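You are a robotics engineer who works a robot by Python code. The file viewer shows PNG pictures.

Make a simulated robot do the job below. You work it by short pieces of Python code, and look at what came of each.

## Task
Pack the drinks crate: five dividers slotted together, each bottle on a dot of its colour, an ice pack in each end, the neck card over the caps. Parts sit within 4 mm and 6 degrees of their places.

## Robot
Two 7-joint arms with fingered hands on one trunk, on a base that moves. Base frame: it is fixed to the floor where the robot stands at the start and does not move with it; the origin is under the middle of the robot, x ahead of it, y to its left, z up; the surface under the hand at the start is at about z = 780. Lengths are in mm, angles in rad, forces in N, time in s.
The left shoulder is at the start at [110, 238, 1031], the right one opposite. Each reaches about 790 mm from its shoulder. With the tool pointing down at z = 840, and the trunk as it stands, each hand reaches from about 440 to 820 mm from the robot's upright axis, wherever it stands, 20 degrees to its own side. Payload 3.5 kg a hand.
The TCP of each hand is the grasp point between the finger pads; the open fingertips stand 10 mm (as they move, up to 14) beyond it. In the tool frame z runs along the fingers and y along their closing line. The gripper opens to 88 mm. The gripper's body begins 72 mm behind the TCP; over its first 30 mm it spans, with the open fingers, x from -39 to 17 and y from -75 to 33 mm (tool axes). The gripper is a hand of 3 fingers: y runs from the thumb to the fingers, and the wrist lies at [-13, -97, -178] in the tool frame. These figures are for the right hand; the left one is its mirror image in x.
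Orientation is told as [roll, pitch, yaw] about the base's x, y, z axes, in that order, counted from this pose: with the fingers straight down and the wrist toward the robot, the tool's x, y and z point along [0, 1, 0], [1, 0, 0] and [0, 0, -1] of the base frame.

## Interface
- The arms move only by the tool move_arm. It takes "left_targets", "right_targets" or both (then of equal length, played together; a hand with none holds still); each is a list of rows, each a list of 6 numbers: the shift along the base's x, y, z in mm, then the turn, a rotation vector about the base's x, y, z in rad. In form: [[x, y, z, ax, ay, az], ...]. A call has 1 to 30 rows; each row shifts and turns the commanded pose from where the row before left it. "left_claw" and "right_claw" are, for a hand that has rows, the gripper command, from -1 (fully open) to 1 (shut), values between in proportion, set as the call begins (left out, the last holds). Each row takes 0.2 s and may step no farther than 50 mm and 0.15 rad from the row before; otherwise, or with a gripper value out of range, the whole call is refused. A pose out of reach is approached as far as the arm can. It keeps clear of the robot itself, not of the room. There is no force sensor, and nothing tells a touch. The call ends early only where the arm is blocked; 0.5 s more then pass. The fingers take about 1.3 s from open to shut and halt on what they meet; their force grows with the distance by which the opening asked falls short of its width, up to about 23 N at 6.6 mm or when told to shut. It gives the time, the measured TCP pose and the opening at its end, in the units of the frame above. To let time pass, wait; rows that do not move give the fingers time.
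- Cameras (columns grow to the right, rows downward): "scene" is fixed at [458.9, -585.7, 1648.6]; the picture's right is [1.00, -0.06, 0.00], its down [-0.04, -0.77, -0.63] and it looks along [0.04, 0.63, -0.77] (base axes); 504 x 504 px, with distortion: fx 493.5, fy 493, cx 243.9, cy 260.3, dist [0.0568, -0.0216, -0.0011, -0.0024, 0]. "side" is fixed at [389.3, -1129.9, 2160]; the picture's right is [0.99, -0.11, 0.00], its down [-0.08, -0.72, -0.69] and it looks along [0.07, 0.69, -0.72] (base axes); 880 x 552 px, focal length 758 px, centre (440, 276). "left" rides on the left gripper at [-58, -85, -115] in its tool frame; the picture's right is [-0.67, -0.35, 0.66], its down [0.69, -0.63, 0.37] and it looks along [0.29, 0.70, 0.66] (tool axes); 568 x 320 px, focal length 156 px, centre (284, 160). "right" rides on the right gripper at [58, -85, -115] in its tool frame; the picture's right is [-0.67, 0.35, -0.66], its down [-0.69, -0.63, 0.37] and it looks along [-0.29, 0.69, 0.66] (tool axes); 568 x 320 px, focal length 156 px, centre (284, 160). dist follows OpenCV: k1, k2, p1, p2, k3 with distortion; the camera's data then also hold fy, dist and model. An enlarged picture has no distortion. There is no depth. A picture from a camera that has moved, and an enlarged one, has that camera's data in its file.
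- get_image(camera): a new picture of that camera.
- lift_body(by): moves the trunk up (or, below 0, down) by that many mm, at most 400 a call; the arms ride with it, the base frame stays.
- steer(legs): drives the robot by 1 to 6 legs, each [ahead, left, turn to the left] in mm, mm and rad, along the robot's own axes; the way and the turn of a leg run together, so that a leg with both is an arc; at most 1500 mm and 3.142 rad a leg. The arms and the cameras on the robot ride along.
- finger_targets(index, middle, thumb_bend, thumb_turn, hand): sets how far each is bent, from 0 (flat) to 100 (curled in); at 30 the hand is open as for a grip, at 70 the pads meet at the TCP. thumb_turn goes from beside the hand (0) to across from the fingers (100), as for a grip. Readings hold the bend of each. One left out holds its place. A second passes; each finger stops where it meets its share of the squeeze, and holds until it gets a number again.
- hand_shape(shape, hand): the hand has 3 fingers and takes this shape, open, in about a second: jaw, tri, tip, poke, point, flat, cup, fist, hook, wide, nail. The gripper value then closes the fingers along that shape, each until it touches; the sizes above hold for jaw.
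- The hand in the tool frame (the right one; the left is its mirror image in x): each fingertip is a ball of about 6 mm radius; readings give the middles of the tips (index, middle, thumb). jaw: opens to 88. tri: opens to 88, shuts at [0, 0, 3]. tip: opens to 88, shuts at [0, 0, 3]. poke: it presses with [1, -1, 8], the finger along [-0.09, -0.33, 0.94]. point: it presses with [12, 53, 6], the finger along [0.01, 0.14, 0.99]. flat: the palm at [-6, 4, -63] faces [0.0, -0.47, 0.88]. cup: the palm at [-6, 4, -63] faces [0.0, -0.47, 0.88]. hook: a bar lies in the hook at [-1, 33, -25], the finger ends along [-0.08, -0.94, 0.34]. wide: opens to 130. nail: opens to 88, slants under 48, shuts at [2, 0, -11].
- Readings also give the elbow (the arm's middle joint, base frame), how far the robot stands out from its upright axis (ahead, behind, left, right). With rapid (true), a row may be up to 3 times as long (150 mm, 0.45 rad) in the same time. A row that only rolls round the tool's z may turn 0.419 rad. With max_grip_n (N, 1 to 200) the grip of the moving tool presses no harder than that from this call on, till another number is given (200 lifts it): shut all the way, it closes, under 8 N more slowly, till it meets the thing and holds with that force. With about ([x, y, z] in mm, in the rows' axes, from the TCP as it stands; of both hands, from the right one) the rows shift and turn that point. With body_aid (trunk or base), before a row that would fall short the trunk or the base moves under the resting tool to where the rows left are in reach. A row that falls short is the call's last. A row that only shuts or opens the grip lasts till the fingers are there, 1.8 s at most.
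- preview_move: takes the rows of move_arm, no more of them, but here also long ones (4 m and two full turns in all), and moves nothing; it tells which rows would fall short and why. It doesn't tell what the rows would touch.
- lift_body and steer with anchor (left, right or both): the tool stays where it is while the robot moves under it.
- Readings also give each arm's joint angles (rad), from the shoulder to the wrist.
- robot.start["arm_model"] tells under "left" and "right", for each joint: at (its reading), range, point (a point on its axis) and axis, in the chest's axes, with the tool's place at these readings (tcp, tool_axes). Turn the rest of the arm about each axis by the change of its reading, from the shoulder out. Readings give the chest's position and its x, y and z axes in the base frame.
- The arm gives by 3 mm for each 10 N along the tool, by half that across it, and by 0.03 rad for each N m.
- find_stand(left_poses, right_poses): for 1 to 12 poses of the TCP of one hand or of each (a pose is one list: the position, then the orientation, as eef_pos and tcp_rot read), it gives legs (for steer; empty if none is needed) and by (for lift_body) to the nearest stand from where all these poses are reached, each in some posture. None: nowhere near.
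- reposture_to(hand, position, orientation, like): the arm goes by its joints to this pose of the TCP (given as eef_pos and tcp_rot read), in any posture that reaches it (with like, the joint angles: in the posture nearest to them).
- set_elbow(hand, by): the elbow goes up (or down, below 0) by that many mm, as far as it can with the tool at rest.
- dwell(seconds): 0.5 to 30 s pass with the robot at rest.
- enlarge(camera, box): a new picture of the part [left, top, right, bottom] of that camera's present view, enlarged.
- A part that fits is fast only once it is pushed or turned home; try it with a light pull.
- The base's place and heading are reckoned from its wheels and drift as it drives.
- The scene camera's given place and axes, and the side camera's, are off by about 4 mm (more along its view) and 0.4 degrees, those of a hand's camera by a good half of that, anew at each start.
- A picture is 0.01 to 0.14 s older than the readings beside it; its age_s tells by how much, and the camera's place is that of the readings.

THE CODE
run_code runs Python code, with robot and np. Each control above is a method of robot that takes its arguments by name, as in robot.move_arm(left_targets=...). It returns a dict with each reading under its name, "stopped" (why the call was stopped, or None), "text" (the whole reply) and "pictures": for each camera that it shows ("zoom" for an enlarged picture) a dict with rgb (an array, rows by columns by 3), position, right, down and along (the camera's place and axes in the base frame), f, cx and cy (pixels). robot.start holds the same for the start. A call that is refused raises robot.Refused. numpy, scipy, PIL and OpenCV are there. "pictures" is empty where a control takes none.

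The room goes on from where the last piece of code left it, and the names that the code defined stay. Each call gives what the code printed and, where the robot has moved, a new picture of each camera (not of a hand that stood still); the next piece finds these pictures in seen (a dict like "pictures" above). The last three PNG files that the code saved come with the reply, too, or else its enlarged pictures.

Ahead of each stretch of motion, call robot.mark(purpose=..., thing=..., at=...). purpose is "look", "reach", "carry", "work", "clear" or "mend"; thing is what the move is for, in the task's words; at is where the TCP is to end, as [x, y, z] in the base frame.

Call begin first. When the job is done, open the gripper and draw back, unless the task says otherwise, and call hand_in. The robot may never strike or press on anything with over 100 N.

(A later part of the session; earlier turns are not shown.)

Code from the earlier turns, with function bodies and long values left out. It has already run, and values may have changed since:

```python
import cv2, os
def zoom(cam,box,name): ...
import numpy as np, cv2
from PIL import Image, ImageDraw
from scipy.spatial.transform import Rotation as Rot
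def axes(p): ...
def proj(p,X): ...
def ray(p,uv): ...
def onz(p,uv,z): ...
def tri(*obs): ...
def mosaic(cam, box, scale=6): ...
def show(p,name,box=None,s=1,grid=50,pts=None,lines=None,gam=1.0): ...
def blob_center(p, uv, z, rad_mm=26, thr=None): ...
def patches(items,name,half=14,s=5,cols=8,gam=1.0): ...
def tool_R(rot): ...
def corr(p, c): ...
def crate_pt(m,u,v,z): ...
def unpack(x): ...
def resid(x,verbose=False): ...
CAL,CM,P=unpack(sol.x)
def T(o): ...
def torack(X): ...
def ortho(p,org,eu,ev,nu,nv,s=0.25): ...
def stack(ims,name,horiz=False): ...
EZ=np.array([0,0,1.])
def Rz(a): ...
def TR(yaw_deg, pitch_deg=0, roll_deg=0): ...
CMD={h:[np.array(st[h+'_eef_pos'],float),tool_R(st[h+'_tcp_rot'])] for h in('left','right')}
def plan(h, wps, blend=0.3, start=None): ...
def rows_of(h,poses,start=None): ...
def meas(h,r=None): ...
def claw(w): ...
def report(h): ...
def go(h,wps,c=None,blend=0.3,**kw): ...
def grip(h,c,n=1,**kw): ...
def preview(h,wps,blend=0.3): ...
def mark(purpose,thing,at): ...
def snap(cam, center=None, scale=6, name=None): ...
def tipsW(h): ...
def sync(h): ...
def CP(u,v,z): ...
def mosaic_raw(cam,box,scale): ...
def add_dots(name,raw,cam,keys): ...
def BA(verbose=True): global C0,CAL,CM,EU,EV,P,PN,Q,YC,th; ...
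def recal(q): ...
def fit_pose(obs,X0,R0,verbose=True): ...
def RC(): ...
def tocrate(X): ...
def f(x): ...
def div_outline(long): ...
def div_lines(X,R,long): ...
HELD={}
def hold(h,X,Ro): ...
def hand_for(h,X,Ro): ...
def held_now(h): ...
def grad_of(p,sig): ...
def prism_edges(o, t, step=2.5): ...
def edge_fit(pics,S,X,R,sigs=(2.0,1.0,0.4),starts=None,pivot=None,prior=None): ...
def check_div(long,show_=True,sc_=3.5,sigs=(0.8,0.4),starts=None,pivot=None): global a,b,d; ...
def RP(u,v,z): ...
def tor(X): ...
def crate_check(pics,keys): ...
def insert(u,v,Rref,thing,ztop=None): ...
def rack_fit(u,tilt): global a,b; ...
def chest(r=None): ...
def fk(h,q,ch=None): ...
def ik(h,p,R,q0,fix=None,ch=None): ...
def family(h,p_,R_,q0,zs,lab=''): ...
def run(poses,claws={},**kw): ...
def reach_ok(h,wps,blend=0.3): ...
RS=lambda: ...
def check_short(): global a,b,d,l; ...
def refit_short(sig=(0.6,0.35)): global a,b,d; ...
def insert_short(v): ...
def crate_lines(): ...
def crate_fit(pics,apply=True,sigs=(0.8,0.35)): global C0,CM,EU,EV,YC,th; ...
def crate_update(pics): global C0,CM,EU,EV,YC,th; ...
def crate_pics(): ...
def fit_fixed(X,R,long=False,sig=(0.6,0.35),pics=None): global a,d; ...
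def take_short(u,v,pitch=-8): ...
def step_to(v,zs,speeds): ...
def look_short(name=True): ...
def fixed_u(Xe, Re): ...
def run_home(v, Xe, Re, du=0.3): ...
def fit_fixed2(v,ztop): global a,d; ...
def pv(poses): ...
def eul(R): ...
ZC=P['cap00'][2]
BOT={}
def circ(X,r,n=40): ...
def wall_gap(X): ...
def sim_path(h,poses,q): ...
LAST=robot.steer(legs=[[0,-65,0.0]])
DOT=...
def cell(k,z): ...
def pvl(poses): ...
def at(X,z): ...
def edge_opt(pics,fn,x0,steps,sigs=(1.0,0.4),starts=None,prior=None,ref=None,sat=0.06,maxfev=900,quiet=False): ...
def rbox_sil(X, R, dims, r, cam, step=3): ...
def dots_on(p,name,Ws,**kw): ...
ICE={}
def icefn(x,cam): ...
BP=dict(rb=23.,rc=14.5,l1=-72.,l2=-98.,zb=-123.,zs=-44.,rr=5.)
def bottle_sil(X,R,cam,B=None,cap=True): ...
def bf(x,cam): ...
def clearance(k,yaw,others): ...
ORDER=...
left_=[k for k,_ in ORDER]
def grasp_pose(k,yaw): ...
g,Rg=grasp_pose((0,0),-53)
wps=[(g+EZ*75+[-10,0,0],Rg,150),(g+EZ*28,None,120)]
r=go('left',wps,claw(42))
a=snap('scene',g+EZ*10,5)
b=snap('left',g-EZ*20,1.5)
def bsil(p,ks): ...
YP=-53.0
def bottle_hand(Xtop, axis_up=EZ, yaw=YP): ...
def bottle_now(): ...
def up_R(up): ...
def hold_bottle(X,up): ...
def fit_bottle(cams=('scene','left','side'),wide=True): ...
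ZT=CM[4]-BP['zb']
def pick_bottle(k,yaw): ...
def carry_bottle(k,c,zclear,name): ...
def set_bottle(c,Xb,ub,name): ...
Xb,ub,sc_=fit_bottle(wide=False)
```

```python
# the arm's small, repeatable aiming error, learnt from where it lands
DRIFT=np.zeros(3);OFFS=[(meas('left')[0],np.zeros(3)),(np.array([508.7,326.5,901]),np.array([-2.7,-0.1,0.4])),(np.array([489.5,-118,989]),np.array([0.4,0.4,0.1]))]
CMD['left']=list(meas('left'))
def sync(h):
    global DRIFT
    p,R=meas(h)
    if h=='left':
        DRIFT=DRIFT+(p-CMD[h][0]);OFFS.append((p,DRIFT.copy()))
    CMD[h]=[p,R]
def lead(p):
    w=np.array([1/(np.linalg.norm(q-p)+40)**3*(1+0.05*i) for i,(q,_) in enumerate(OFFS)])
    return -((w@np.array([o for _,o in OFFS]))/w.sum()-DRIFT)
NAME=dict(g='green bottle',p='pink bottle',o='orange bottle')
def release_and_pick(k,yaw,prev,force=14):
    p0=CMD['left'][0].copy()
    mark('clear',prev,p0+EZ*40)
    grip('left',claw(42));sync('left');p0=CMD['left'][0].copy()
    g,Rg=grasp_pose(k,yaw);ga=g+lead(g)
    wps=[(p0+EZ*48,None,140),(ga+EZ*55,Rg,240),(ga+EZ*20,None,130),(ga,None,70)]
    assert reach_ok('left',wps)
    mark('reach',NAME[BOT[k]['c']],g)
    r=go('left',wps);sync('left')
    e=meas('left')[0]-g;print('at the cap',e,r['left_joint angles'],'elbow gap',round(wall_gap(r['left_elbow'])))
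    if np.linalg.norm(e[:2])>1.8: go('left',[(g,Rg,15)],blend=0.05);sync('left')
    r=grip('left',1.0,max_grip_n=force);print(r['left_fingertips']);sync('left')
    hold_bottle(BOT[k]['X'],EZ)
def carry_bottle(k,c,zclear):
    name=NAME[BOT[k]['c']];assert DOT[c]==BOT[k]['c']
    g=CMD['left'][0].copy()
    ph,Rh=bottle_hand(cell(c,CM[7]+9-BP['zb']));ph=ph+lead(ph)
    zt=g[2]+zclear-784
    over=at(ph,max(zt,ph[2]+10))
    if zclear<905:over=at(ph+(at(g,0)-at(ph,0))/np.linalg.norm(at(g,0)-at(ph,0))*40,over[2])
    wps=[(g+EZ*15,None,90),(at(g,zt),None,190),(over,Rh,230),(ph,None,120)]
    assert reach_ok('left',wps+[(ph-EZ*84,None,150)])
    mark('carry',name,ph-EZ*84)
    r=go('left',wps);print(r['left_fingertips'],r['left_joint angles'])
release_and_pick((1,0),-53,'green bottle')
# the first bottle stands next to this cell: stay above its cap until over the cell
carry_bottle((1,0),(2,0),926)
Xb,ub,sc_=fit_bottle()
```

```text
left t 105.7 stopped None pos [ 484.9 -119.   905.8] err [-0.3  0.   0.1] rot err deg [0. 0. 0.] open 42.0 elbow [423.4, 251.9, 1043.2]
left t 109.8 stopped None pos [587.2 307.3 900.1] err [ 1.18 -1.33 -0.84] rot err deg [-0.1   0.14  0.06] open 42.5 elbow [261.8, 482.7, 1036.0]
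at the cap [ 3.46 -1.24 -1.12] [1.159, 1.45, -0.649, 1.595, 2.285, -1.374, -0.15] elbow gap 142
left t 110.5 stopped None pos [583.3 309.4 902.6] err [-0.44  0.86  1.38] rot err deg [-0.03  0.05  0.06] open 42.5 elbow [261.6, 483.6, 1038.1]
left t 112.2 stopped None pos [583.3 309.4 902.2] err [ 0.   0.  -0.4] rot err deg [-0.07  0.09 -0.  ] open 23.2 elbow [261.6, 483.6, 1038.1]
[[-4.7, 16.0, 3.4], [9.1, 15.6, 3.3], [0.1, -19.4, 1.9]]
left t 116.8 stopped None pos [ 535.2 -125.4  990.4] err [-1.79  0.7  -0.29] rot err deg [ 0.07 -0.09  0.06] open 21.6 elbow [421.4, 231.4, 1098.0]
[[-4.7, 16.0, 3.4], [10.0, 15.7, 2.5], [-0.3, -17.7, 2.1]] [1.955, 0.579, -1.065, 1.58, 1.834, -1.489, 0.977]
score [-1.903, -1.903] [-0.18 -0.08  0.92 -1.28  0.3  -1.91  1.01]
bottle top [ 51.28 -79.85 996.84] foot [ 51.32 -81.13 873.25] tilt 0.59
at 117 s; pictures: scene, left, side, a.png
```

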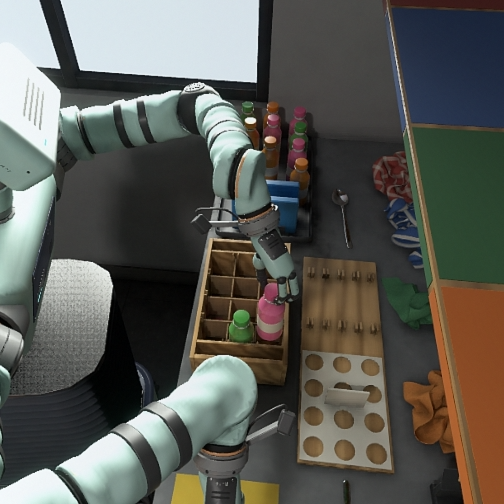

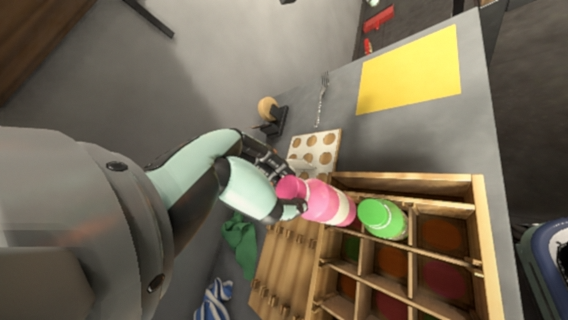

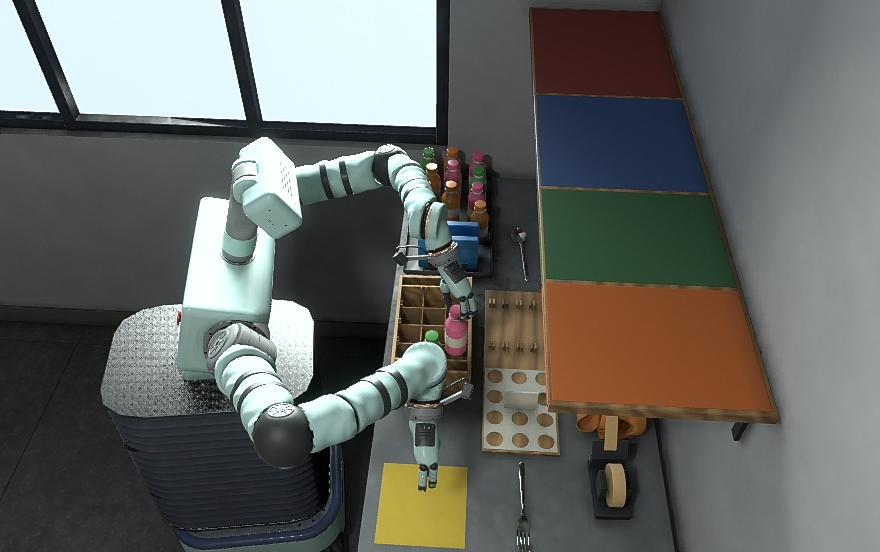

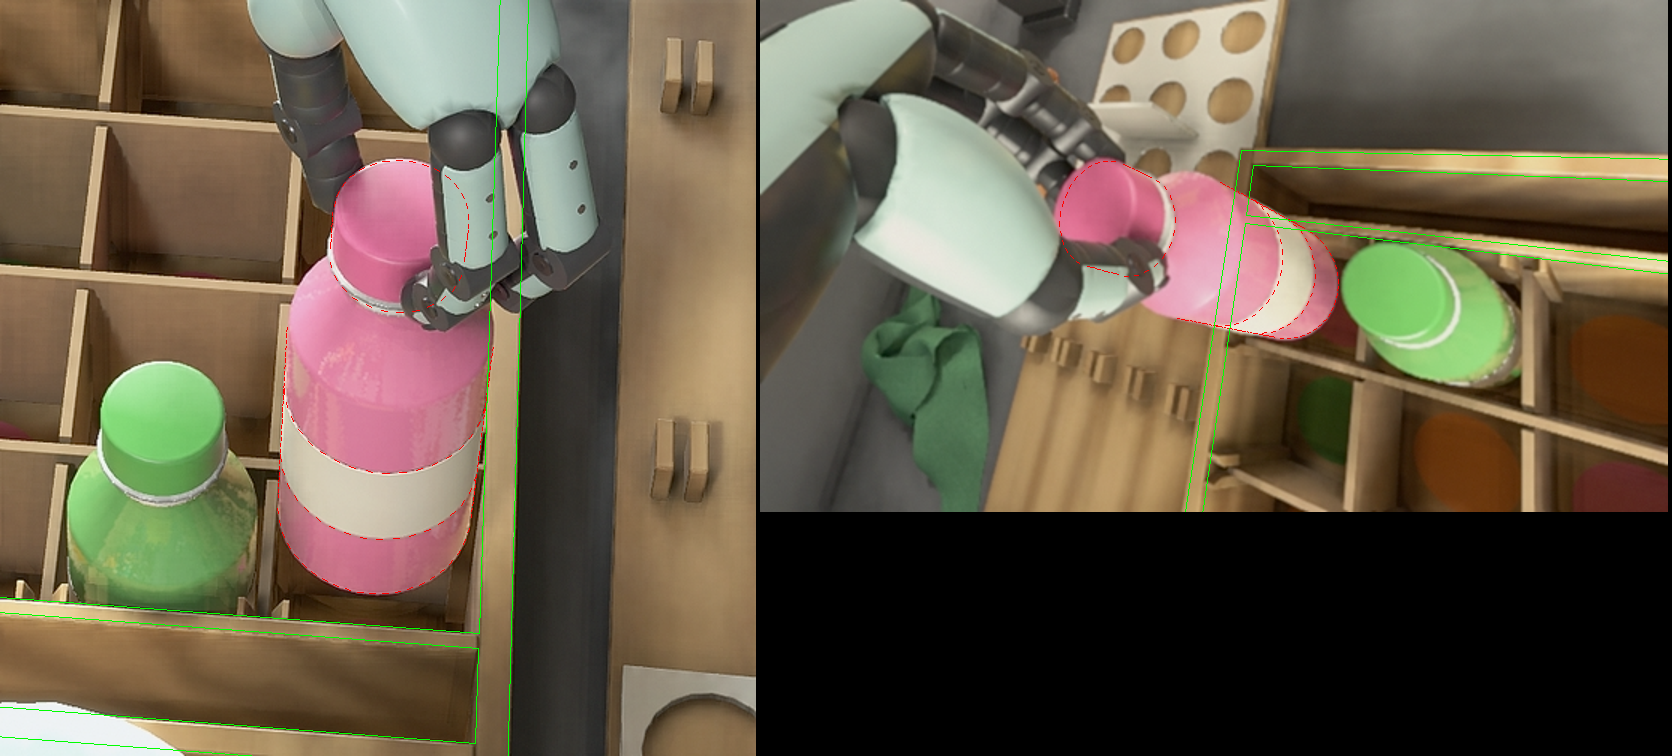

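```python
del OFFS[1]
def seated(c):
    p,R=meas('left');e=p-CMD['left'][0]
    X,_=bottle_now();print('seated top z',round(X[2],1),'of',round(ZT,1))
    q=snap('left',X-EZ*20,2.2);dots_on(q,'b',[bottle_sil(cell(c,ZT),np.eye(3),q['position'])],s=1.2,grid=0,gam=0.8)
    assert abs(e[2])<2.6,e
set_bottle((2,0),Xb,ub,'pink bottle');seated((2,0))
release_and_pick((2,0),-53,'pink bottle')
carry_bottle((2,0),(0,0),926)
Xb,ub,sc_=fit_bottle()
```

```text
left t 119.1 stopped None pos [ 536.1 -123.2  905.7] err [-0.86  2.03  0.56] rot err deg [ 0.01  0.23 -0.46] open 21.6 elbow [427.0, 238.9, 1044.9]
[[-4.7, 16.0, 3.4], [10.2, 15.1, 3.1], [-0.3, -17.7, 2.1]]
seated top z 912.1 of 912.4
left t 120.4 stopped None pos [ 537.1 -124.7  904.3] err [ 0.14  0.53 -0.84] rot err deg [ 0.01  0.23 -0.46] open 40.7 elbow [427.0, 238.9, 1044.9]
left t 124.5 stopped None pos [648.1 297.  900. ] err [ 1.71 -0.8  -0.31] rot err deg [ 0.06 -0.46  0.06] open 40.8 elbow [315.8, 446.2, 1021.6]
at the cap [-0.07  0.71 -1.22] [1.333, 1.248, -0.726, 1.311, 2.238, -1.473, -0.19] elbow gap 169
left t 125.8 stopped None pos [648.3 297.  899.8] err [ 0.2  0.  -0.2] rot err deg [0. 0. 0.] open 23.8 elbow [315.8, 446.2, 1021.6]
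[[-5.1, 17.1, 2.4], [9.9, 16.8, 2.7], [0.1, -17.6, 1.9]]
left t 130.3 stopped None pos [ 431.2 -111.8  987.9] err [-2.1  -0.96  1.12] rot err deg [ 0.   -0.    0.06] open 21.3 elbow [413.3, 258.9, 1129.8]
[[-5.1, 15.9, 2.8], [9.1, 16.0, 3.1], [-1.5, -18.1, 2.4]] [2.042, 0.698, -1.126, 1.998, 1.829, -1.492, 1.351]
score [-1.734, -1.732] [ 1.79  0.88 -1.3   0.43  1.72 -0.6   2.09]
bottle top [-52.35 -79.81 994.52] foot [-54.31 -79.61 870.94] tilt 0.91
at 130 s; pictures: scene, left, side, b.png, a.png
```

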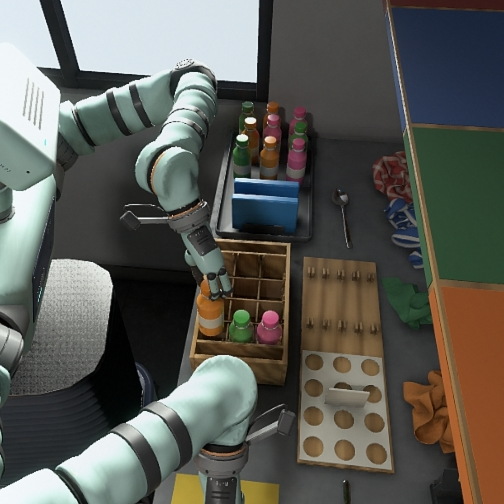

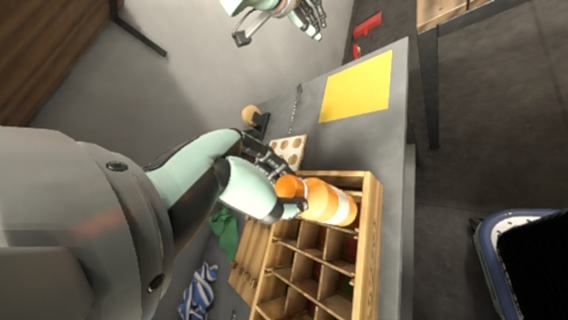

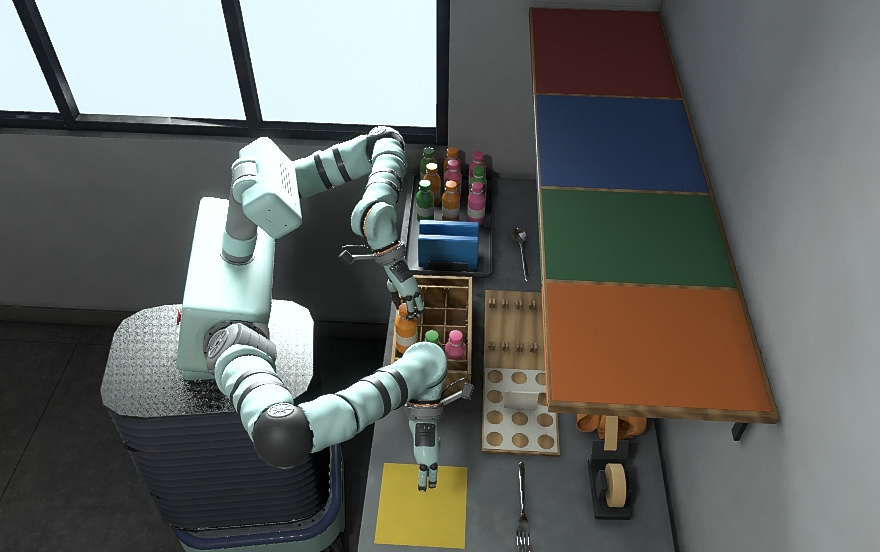

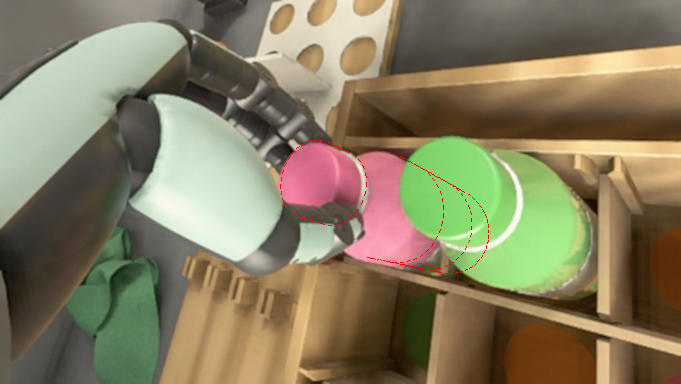

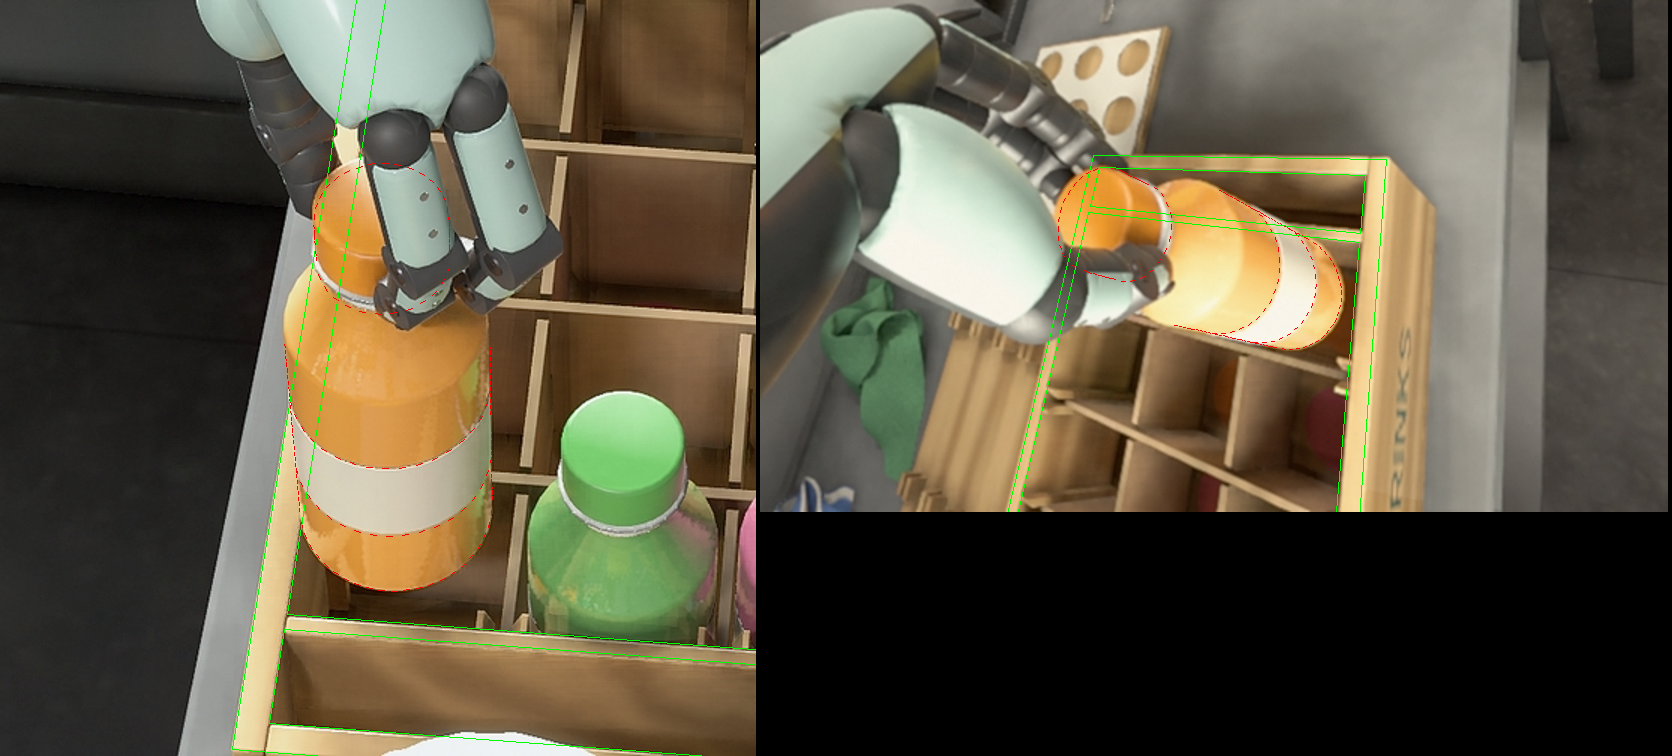

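```python
BP.update(l1=-67.2,l2=-95.0)
def fit_bottle(cams=('scene','left','side')):
    X,up=bottle_now();R0=up_R(up);mid=X-up*65
    pics=[snap(c,mid,dict(scene=5,left=2.2,side=6)[c]) for c in cams]
    def pose(x): return X+x[:3],Rot.from_rotvec([x[3],x[4],0]).as_matrix()@R0
    def fn(x,cam): return bottle_sil(*pose(x),cam)
    starts=[[0,0,0,a_,b_] for a_ in(-4,-2,0,2,4) for b_ in(-4,-2,0,2,4)]
    x,sc_=edge_opt(pics,fn,np.zeros(5),[1,1,1,.009,.009],sigs=(1.2,0.45),starts=starts,ref=mid,sat=0.08,prior=[2,2,1.5,5,5])
    Xx,R=pose(x)
    for p_,nm in zip(pics[:2],'ab'):
        dots_on(p_,'t'+nm,[fn(x,p_['position'])],s=1.2 if nm=='a' else 1.3,lines=crate_lines(),gam=0.8,grid=0)
    stack([Image.open('ta.png'),Image.open('tb.png')],'a',True);os.remove('ta.png');os.remove('tb.png')
    print('bottle top',tocrate(Xx),'foot',tocrate(Xx+R[:,2]*BP['zb']),'tilt',np.degrees(np.arccos(R[2,2])).round(2))
    return Xx,R[:,2],sc_
Xb,ub,sc_=fit_bottle()
rest=[k for k in BOT if k[1]>0]
print(np.round(clearance((0,1),-53,rest)),np.round(clearance((1,1),-53,rest)))
set_bottle((0,0),Xb,ub,'orange bottle');seated((0,0))
release_and_pick((0,1),-53,'orange bottle')
carry_bottle((0,1),(2,1),926)
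Xb,ub,sc_=fit_bottle()
```

```text
score [-1.716, -1.715] [ 1.68  1.64  0.01 -0.8   1.58]
bottle top [-52.57 -79.07 995.83] foot [-54.19 -80.2  872.25] tilt 0.91
[ 18. 115. 112.] [ 18. 115. 111.]
left t 132.4 stopped None pos [ 433.1 -110.2  904.2] err [2.27 1.91 0.61] rot err deg [0.07 0.17 0.06] open 21.5 elbow [421.1, 256.7, 1079.6]
[[-5.1, 15.9, 2.8], [9.1, 16.0, 3.1], [-0.2, -17.6, 1.8]]
seated top z 912.2 of 912.4
left t 133.8 stopped None pos [ 433.3 -110.1  903.7] err [2.47 2.01 0.11] rot err deg [0.07 0.17 0.06] open 40.9 elbow [421.1, 256.7, 1079.6]
left t 138.3 stopped None pos [516.3 390.7 901.7] err [-1.28 -1.04  0.41] rot err deg [-0.16  0.02  0.  ] open 41.1 elbow [178.6, 500.6, 1109.8]
at the cap [-0.75  0.5   0.48] [1.122, 1.848, -0.904, 1.689, 2.653, -1.173, -0.588] elbow gap 138
left t 140.0 stopped None pos [516.3 390.8 901.5] err [ 0.   0.1 -0.2] rot err deg [-0.09 -0.07 -0.  ] open 23.9 elbow [178.6, 500.6, 1109.8]
[[-5.3, 16.6, 2.7], [9.6, 17.9, 2.0], [-0.9, -17.9, 2.4]]
left t 144.7 stopped None pos [544.9 -72.6 990. ] err [ 0.5   0.73 -0.02] rot err deg [0.09 0.07 0.  ] open 22.3 elbow [412.5, 280.6, 1102.9]
[[-5.0, 15.0, 2.6], [9.1, 17.2, 3.1], [-0.9, -17.9, 2.4]] [1.943, 0.754, -1.089, 1.682, 1.897, -1.436, 0.899]
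score [-1.854, -1.854] [ 1.03  1.06  1.51 -1.46  2.38]
bottle top [ 54.74 -24.61 997.73] foot [ 52.17 -26.42 874.17] tilt 1.46
at 145 s; pictures: scene, left, side, b.png, a.png
```

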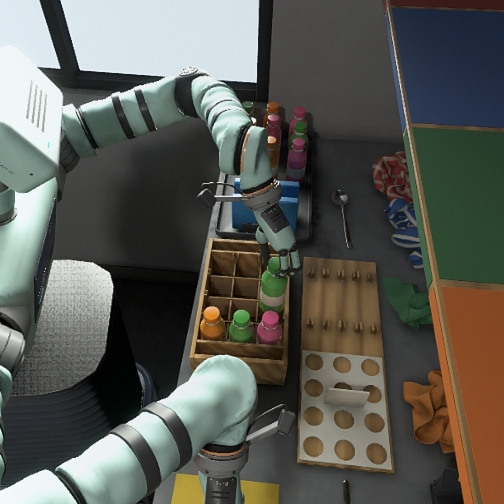

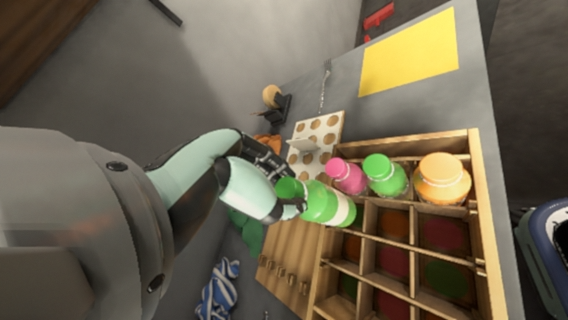

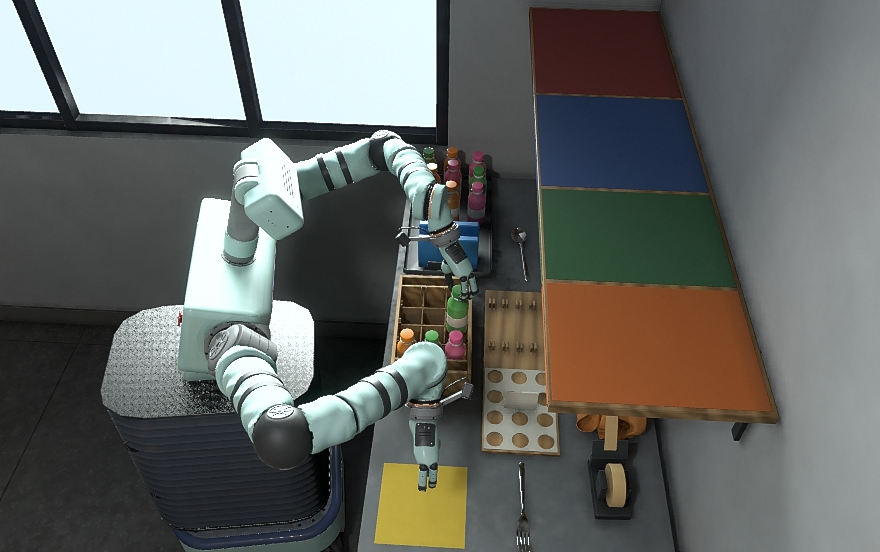

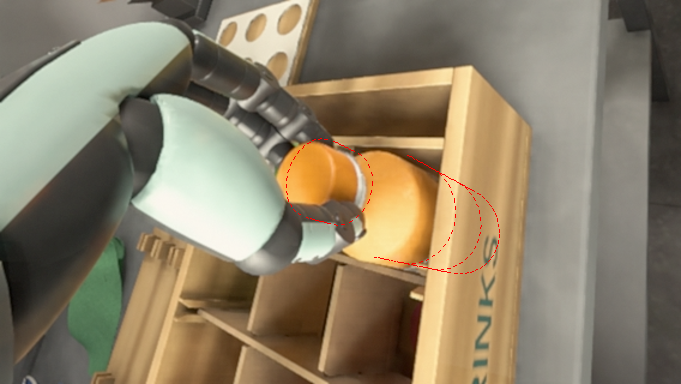

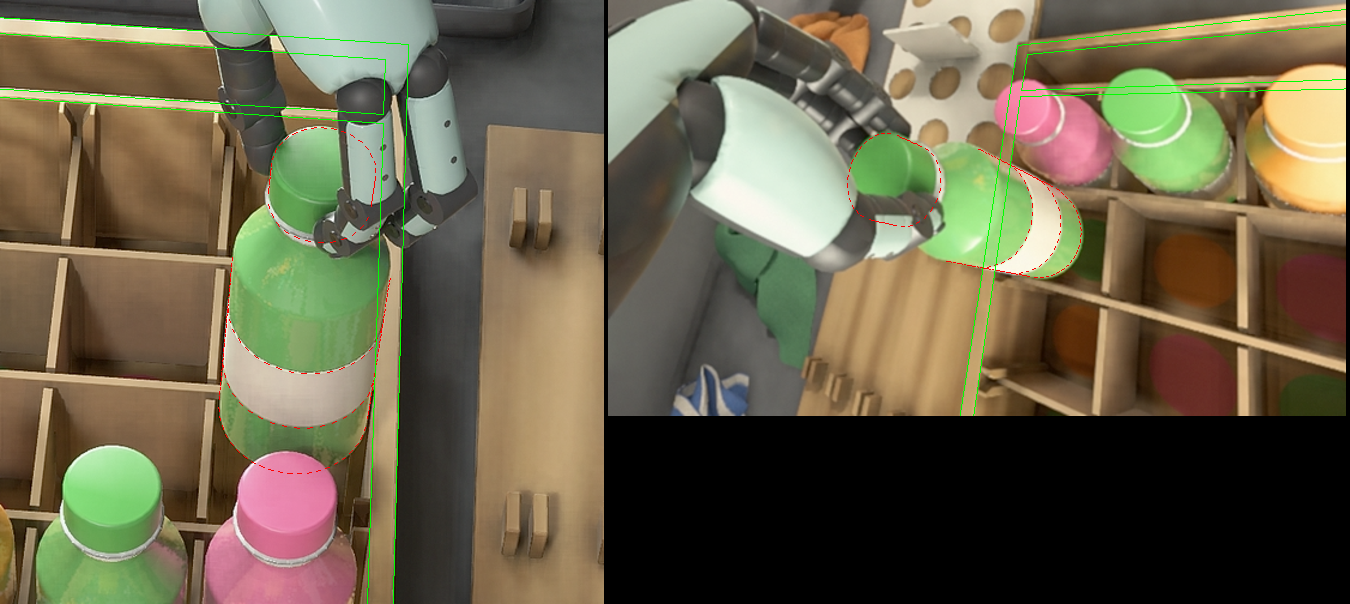

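```python
set_bottle((2,1),Xb,ub,'green bottle');seated((2,1))
release_and_pick((1,1),-53,'green bottle')
carry_bottle((1,1),(1,1),926)
Xb,ub,sc_=fit_bottle()
```

```text
left t 147.0 stopped None pos [542.8 -73.9 905. ] err [-0.29  0.24  1.23] rot err deg [-0.13 -0.17 -0.11] open 22.3 elbow [420.4, 292.1, 1051.8]
[[-5.0, 15.0, 2.6], [9.1, 17.2, 3.1], [-0.9, -17.9, 2.4]]
seated top z 912.8 of 912.4
left t 148.4 stopped None pos [543.2 -73.3 903.2] err [ 0.11  0.84 -0.57] rot err deg [-0.11 -0.01 -0.11] open 41.7 elbow [422.9, 291.3, 1050.9]
left t 152.5 stopped None pos [584.3 380.1 899.7] err [-0.06 -1.71 -1.09] rot err deg [0.33 0.04 0.23] open 42.1 elbow [245.9, 489.9, 1055.8]
at the cap [ 0.09  0.22 -1.52] [1.196, 1.56, -0.782, 1.433, 2.48, -1.384, -0.41] elbow gap 138
left t 154.1 stopped None pos [584.4 380.2 899.4] err [ 0.1  0.1 -0.3] rot err deg [0. 0. 0.] open 24.2 elbow [245.9, 489.9, 1055.8]
[[-5.8, 17.6, 3.1], [9.8, 17.5, 2.5], [0.0, -18.1, 2.0]]
left t 158.9 stopped None pos [494.4 -66.4 987.2] err [ 1.38 -0.05  1.28] rot err deg [-0.1  -0.15 -0.23] open 21.3 elbow [406.1, 299.1, 1118.8]
[[-5.2, 15.7, 2.6], [9.8, 17.5, 2.5], [-0.3, -17.2, 2.3]] [1.97, 0.826, -1.117, 1.899, 1.883, -1.426, 1.068]
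score [-1.69, -1.66] [1.73 1.17 0.57 0.15 1.51]
bottle top [  3.55 -25.26 996.1 ] foot [  2.21 -25.5  872.5 ] tilt 0.63
at 159 s; pictures: scene, left, side, b.png, a.png
```

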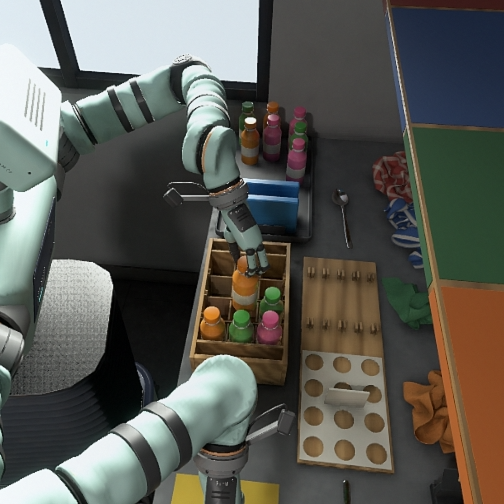

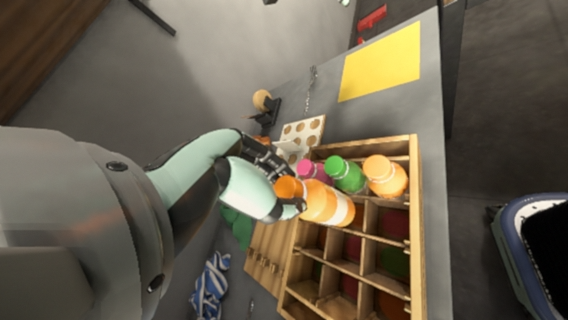

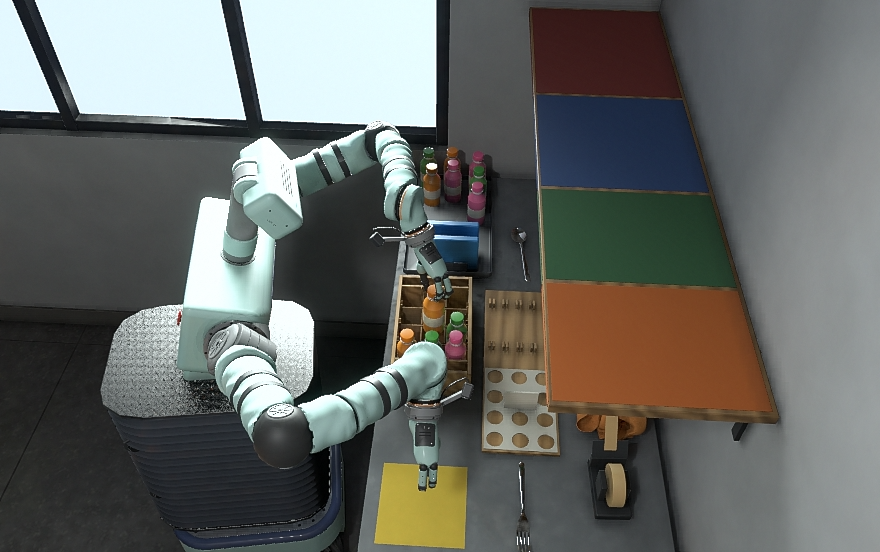

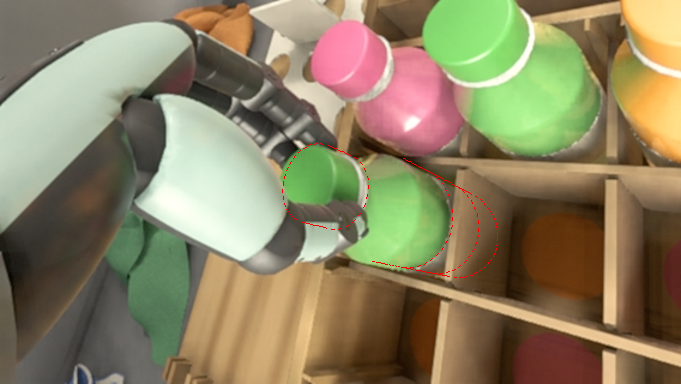

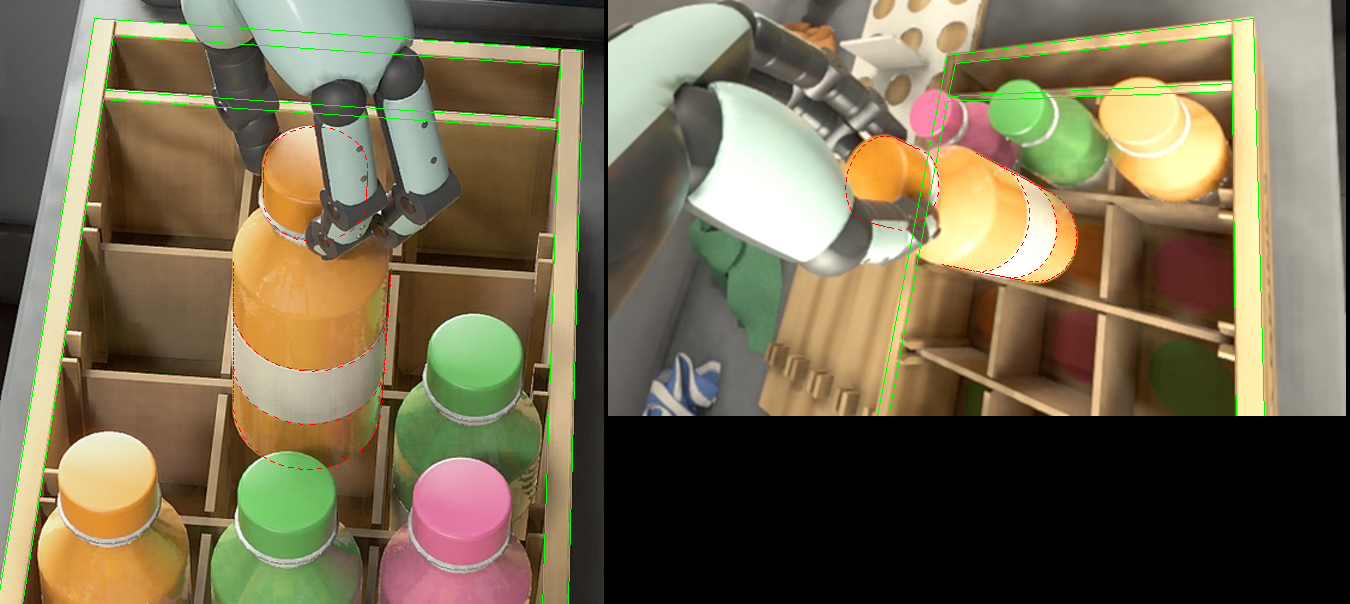

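```python
set_bottle((1,1),Xb,ub,'orange bottle');seated((1,1))
release_and_pick((2,1),-53,'orange bottle')
carry_bottle((2,1),(0,1),926)
Xb,ub,sc_=fit_bottle()
# how far the window frame stands out from the wall
sd_=corr(robot.get_image(camera='side')['pictures']['side'],CAL['side']);sc=corr(robot.get_image(camera='scene')['pictures']['scene'],CAL['scene'])
w1=snap('scene',(262,95),6);w2=snap('side',(440,135),6)
show(w1,'t1',s=1.2,gam=0.5);show(w2,'t2',s=1.1,gam=0.5);stack([Image.open('t1.png'),Image.open('t2.png')],'c',True);os.remove('t1.png');os.remove('t2.png')
```

```text
left t 160.8 stopped None pos [487.6 -66.6 904.1] err [-3.22  0.53  1.45] rot err deg [-0.13  0.19  0.35] open 21.3 elbow [415.1, 304.8, 1066.2]
[[-5.2, 15.7, 2.6], [9.8, 17.5, 2.5], [-0.3, -17.2, 2.3]]
seated top z 913.0 of 912.4
left t 162.2 stopped None pos [489.  -67.5 902.9] err [-1.82 -0.37  0.25] rot err deg [-0.04  0.26  0.35] open 41.2 elbow [412.4, 304.2, 1064.6]
left t 166.3 stopped None pos [650.5 369.1 902.4] err [-0.31  0.05  0.52] rot err deg [-0.01 -0.08 -0.29] open 41.3 elbow [315.5, 449.8, 1039.3]
at the cap [-0.75 -0.16  1.18] [1.393, 1.299, -0.815, 1.082, 2.41, -1.555, -0.408] elbow gap 166
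left t 167.6 stopped None pos [650.5 369.1 902.2] err [ 0.   0.  -0.2] rot err deg [0. 0. 0.] open 22.8 elbow [315.6, 450.3, 1039.0]
[[-5.4, 17.1, 3.5], [9.7, 17.5, 3.1], [0.2, -18.3, 2.3]]
left t 172.7 stopped None pos [439.6 -59.7 990.1] err [ 1.1  -0.44 -0.68] rot err deg [ 0.07 -0.09 -0.06] open 21.2 elbow [395.8, 311.2, 1138.9]
[[-5.6, 15.4, 2.8], [9.7, 17.5, 3.1], [-0.8, -17.4, 2.2]] [2.049, 0.89, -1.147, 2.098, 1.89, -1.412, 1.25]
score [-1.73, -1.73] [ 0.76  1.75 -0.67 -1.96  3.22]
bottle top [-51.82 -25.34 994.96] foot [-54.88 -27.83 871.42] tilt 1.83
at 173 s; pictures: scene, left, side, b.png, a.png, c.png
```

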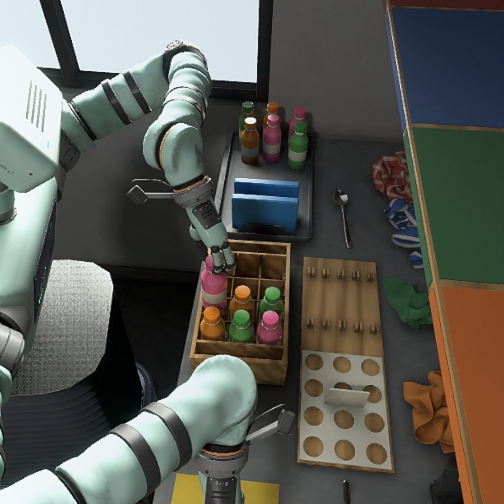

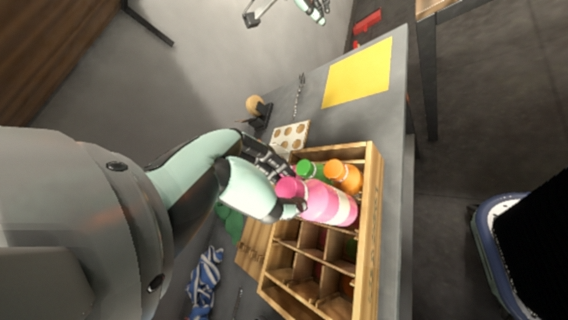

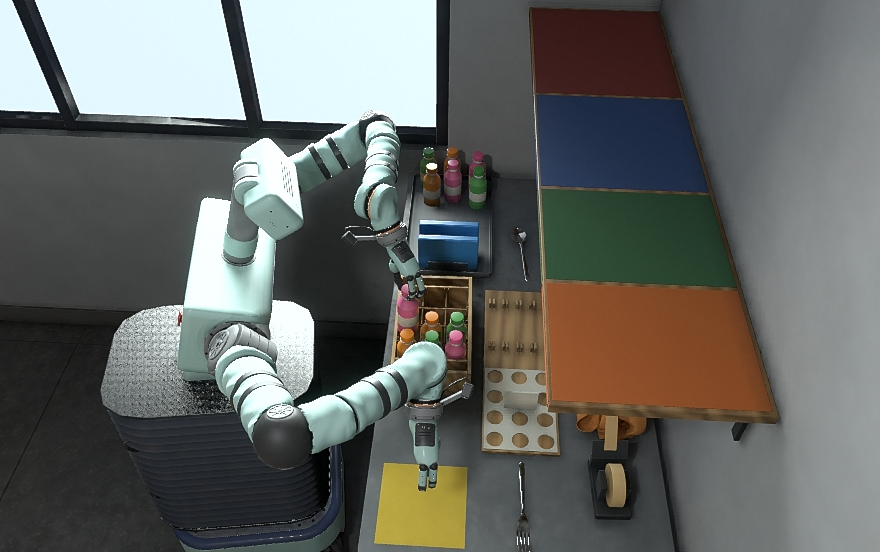

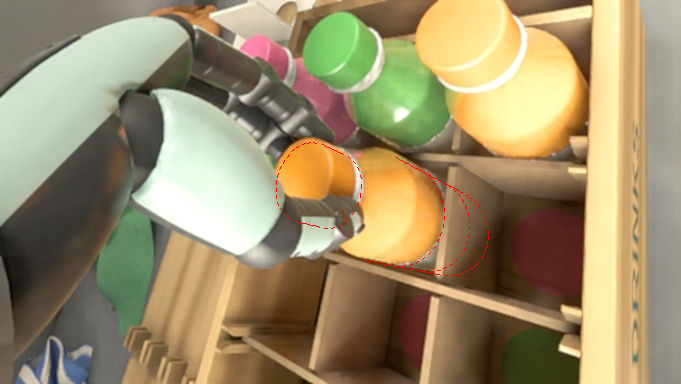

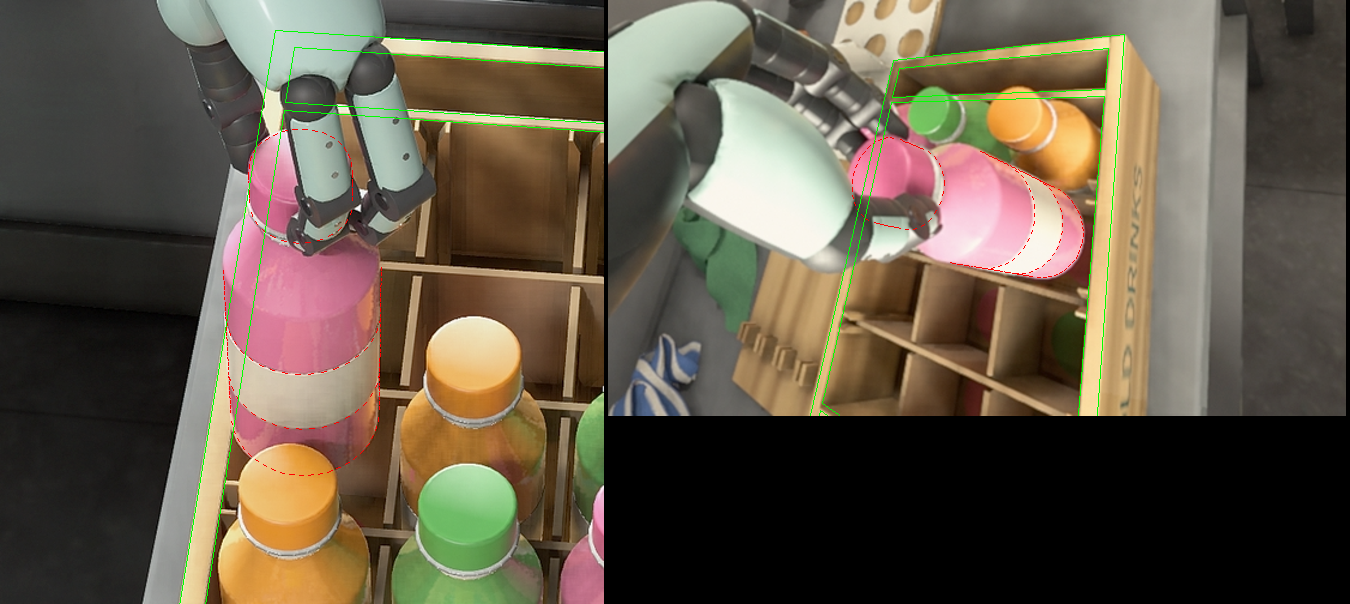

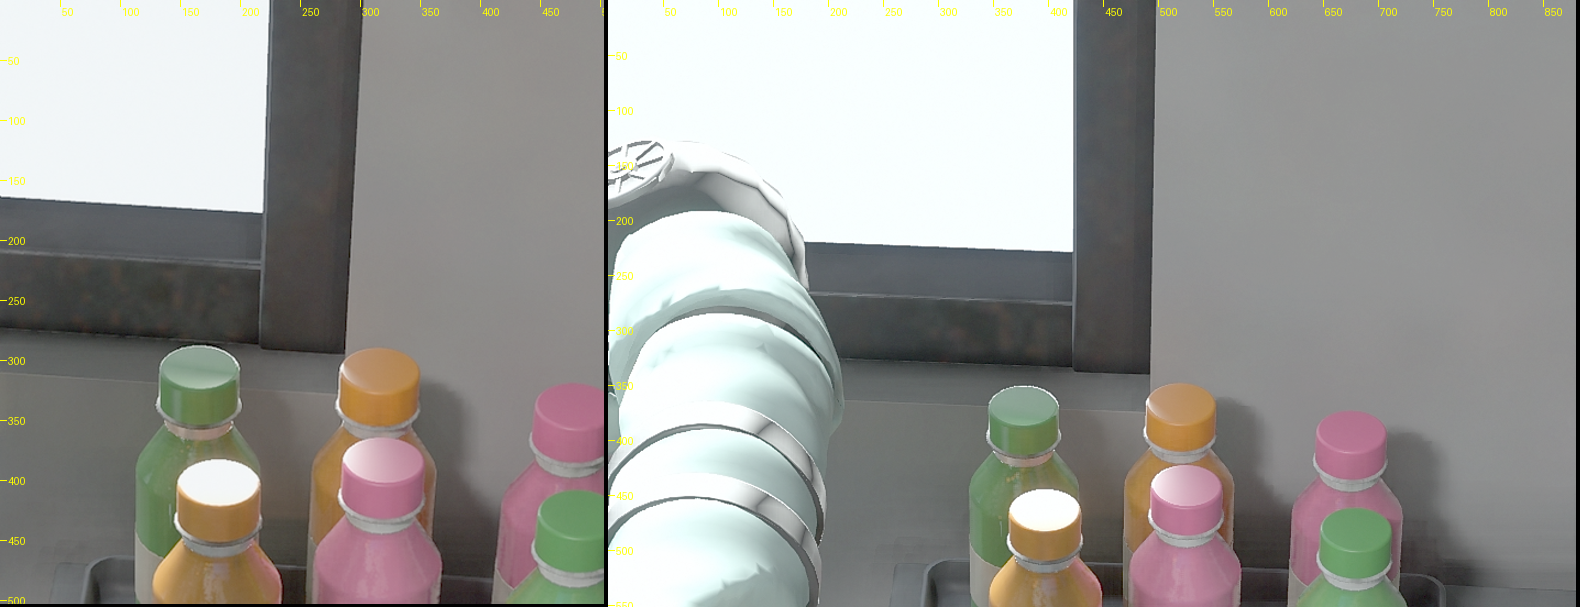

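```python
def set_bottle(c,Xb,ub,name,gain=0.7):
    hold_bottle(Xb,ub);sync('left')
    z0=tocrate(Xb)[2];foot=Xb+ub*BP['zb']
    keep=(1-gain)*(at(foot,0)-cell(c,0));keep*=min(1,0.9/max(np.linalg.norm(keep),1e-6))
    p1,R1_=bottle_hand(cell(c,min(z0-3,CM[7]+2-BP['zb']))+keep);p2,_=bottle_hand(cell(c,ZT-0.8)+keep)
    mark('carry',name,p2)
    r=go('left',[(p1,R1_,22),(p1-EZ*22,None,55),(p2+EZ*8,None,85),(p2,None,35)],blend=0.25)
set_bottle((0,1),Xb,ub,'pink bottle');seated((0,1))
crate_update(crate_pics())
rest=[k for k in BOT if k[1]>1]
for k in[(0,2),(2,2),(1,2)]:
    print(k,[(y,)+tuple(np.round(clearance(k,y,rest)).astype(int).tolist()) for y in(-45,-35,-30,-25,-15,-5)])
rest=[k for k in rest if k not in[(0,2),(2,2)]]
print((1,2),[(y,)+tuple(np.round(clearance((1,2),y,rest)).astype(int).tolist()) for y in(-35,-25,-20,-15,-5)])
```

```text
left t 174.8 stopped None pos [437.  -60.5 907.2] err [-0.79  0.42  0.59] rot err deg [-0.02 -0.04  0.01] open 21.1 elbow [409.3, 307.3, 1094.1]
seated top z 912.2 of 912.4
crate shift [-0.14  0.09] 0.04417228191320419
crate now [497.17 -39.5 ] -8.144187133849526
(0, 2) [(-45, 19, 54, 45), (-35, 12, 67, 53), (-30, 8, 74, 58), (-25, 5, 82, 63), (-15, -1, 98, 75), (-5, -3, 115, 88)]
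(2, 2) [(-45, 21, 57, 49), (-35, 19, 71, 57), (-30, 19, 78, 61), (-25, 19, 86, 67), (-15, 21, 102, 78), (-5, 23, 119, 91)]
(1, 2) [(-45, 11, 34, 26), (-35, 13, 47, 33), (-30, 13, 55, 38), (-25, 13, 62, 43), (-15, 9, 79, 55), (-5, 7, 95, 68)]
(1, 2) [(-35, 25, 47, 33), (-25, 28, 62, 43), (-20, 24, 70, 49), (-15, 21, 79, 55), (-5, 17, 95, 68)]
at 175 s; pictures: scene, left, side, b.png
```

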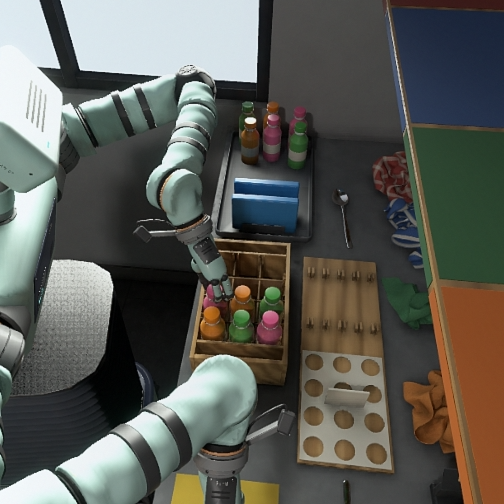

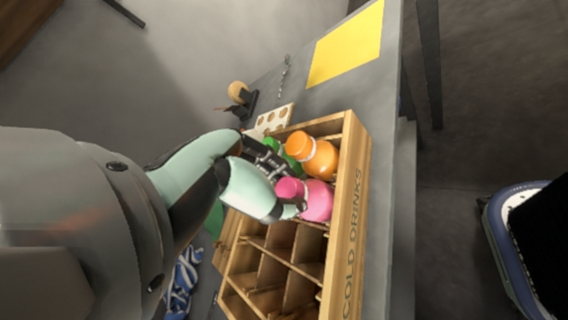

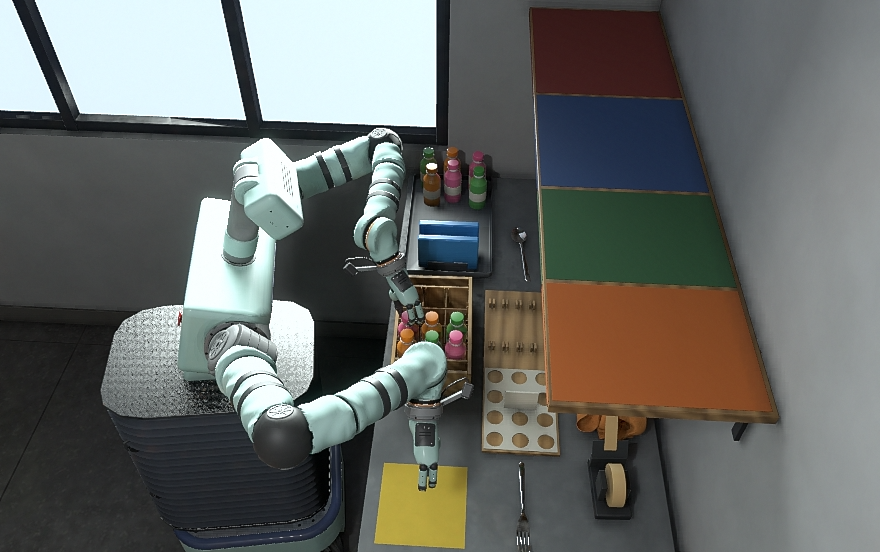

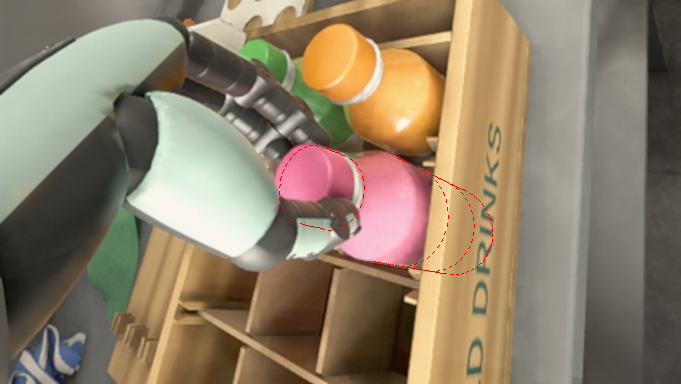

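```python
release_and_pick((2,2),-24,'pink bottle')
print('wrist gap',wall_gap(fk('left',LAST['left_joint angles'])[2][5]))
carry_bottle((2,2),(0,2),926)
Xb,ub,sc_=fit_bottle()
```

```text
left t 176.2 stopped None pos [437.2 -60.4 906.7] err [-0.59  0.52  0.09] rot err deg [-0.03 -0.12  0.01] open 40.9 elbow [409.6, 307.2, 1088.4]
left t 180.8 stopped None pos [665.3 433.3 902.2] err [ 0.52 -0.49  1.16] rot err deg [-0.06  0.28  0.05] open 40.8 elbow [291.2, 465.1, 1059.4]
at the cap [ 0.71 -0.51  0.98] [1.443, 1.424, -1.011, 1.112, 2.225, -1.243, -0.096] elbow gap 155
left t 182.1 stopped None pos [665.4 433.3 902.1] err [ 0.1  0.  -0.1] rot err deg [0. 0. 0.] open 22.2 elbow [291.2, 465.1, 1059.4]
[[-5.1, 17.1, 2.5], [8.8, 15.8, 4.3], [-0.3, -18.8, 3.5]]
wrist gap 90.2392504078325
left t 186.9 stopped None pos [446.6  -7.2 991.9] err [-1.48  0.43  0.55] rot err deg [ 0.17 -0.23  0.29] open 19.8 elbow [370.0, 363.0, 1137.6]
[[-3.6, 16.3, 2.8], [9.9, 14.9, 3.4], [0.6, -17.9, 1.9]] [2.0, 1.07, -1.129, 2.166, 1.951, -1.37, 1.119]
score [-1.805, -1.805] [ 2.23  0.36 -0.99 -0.71  2.09]
bottle top [-52.01  26.88 996.53] foot [-53.77  26.2  872.95] tilt 0.87
at 187 s; pictures: scene, left, side, a.png
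```

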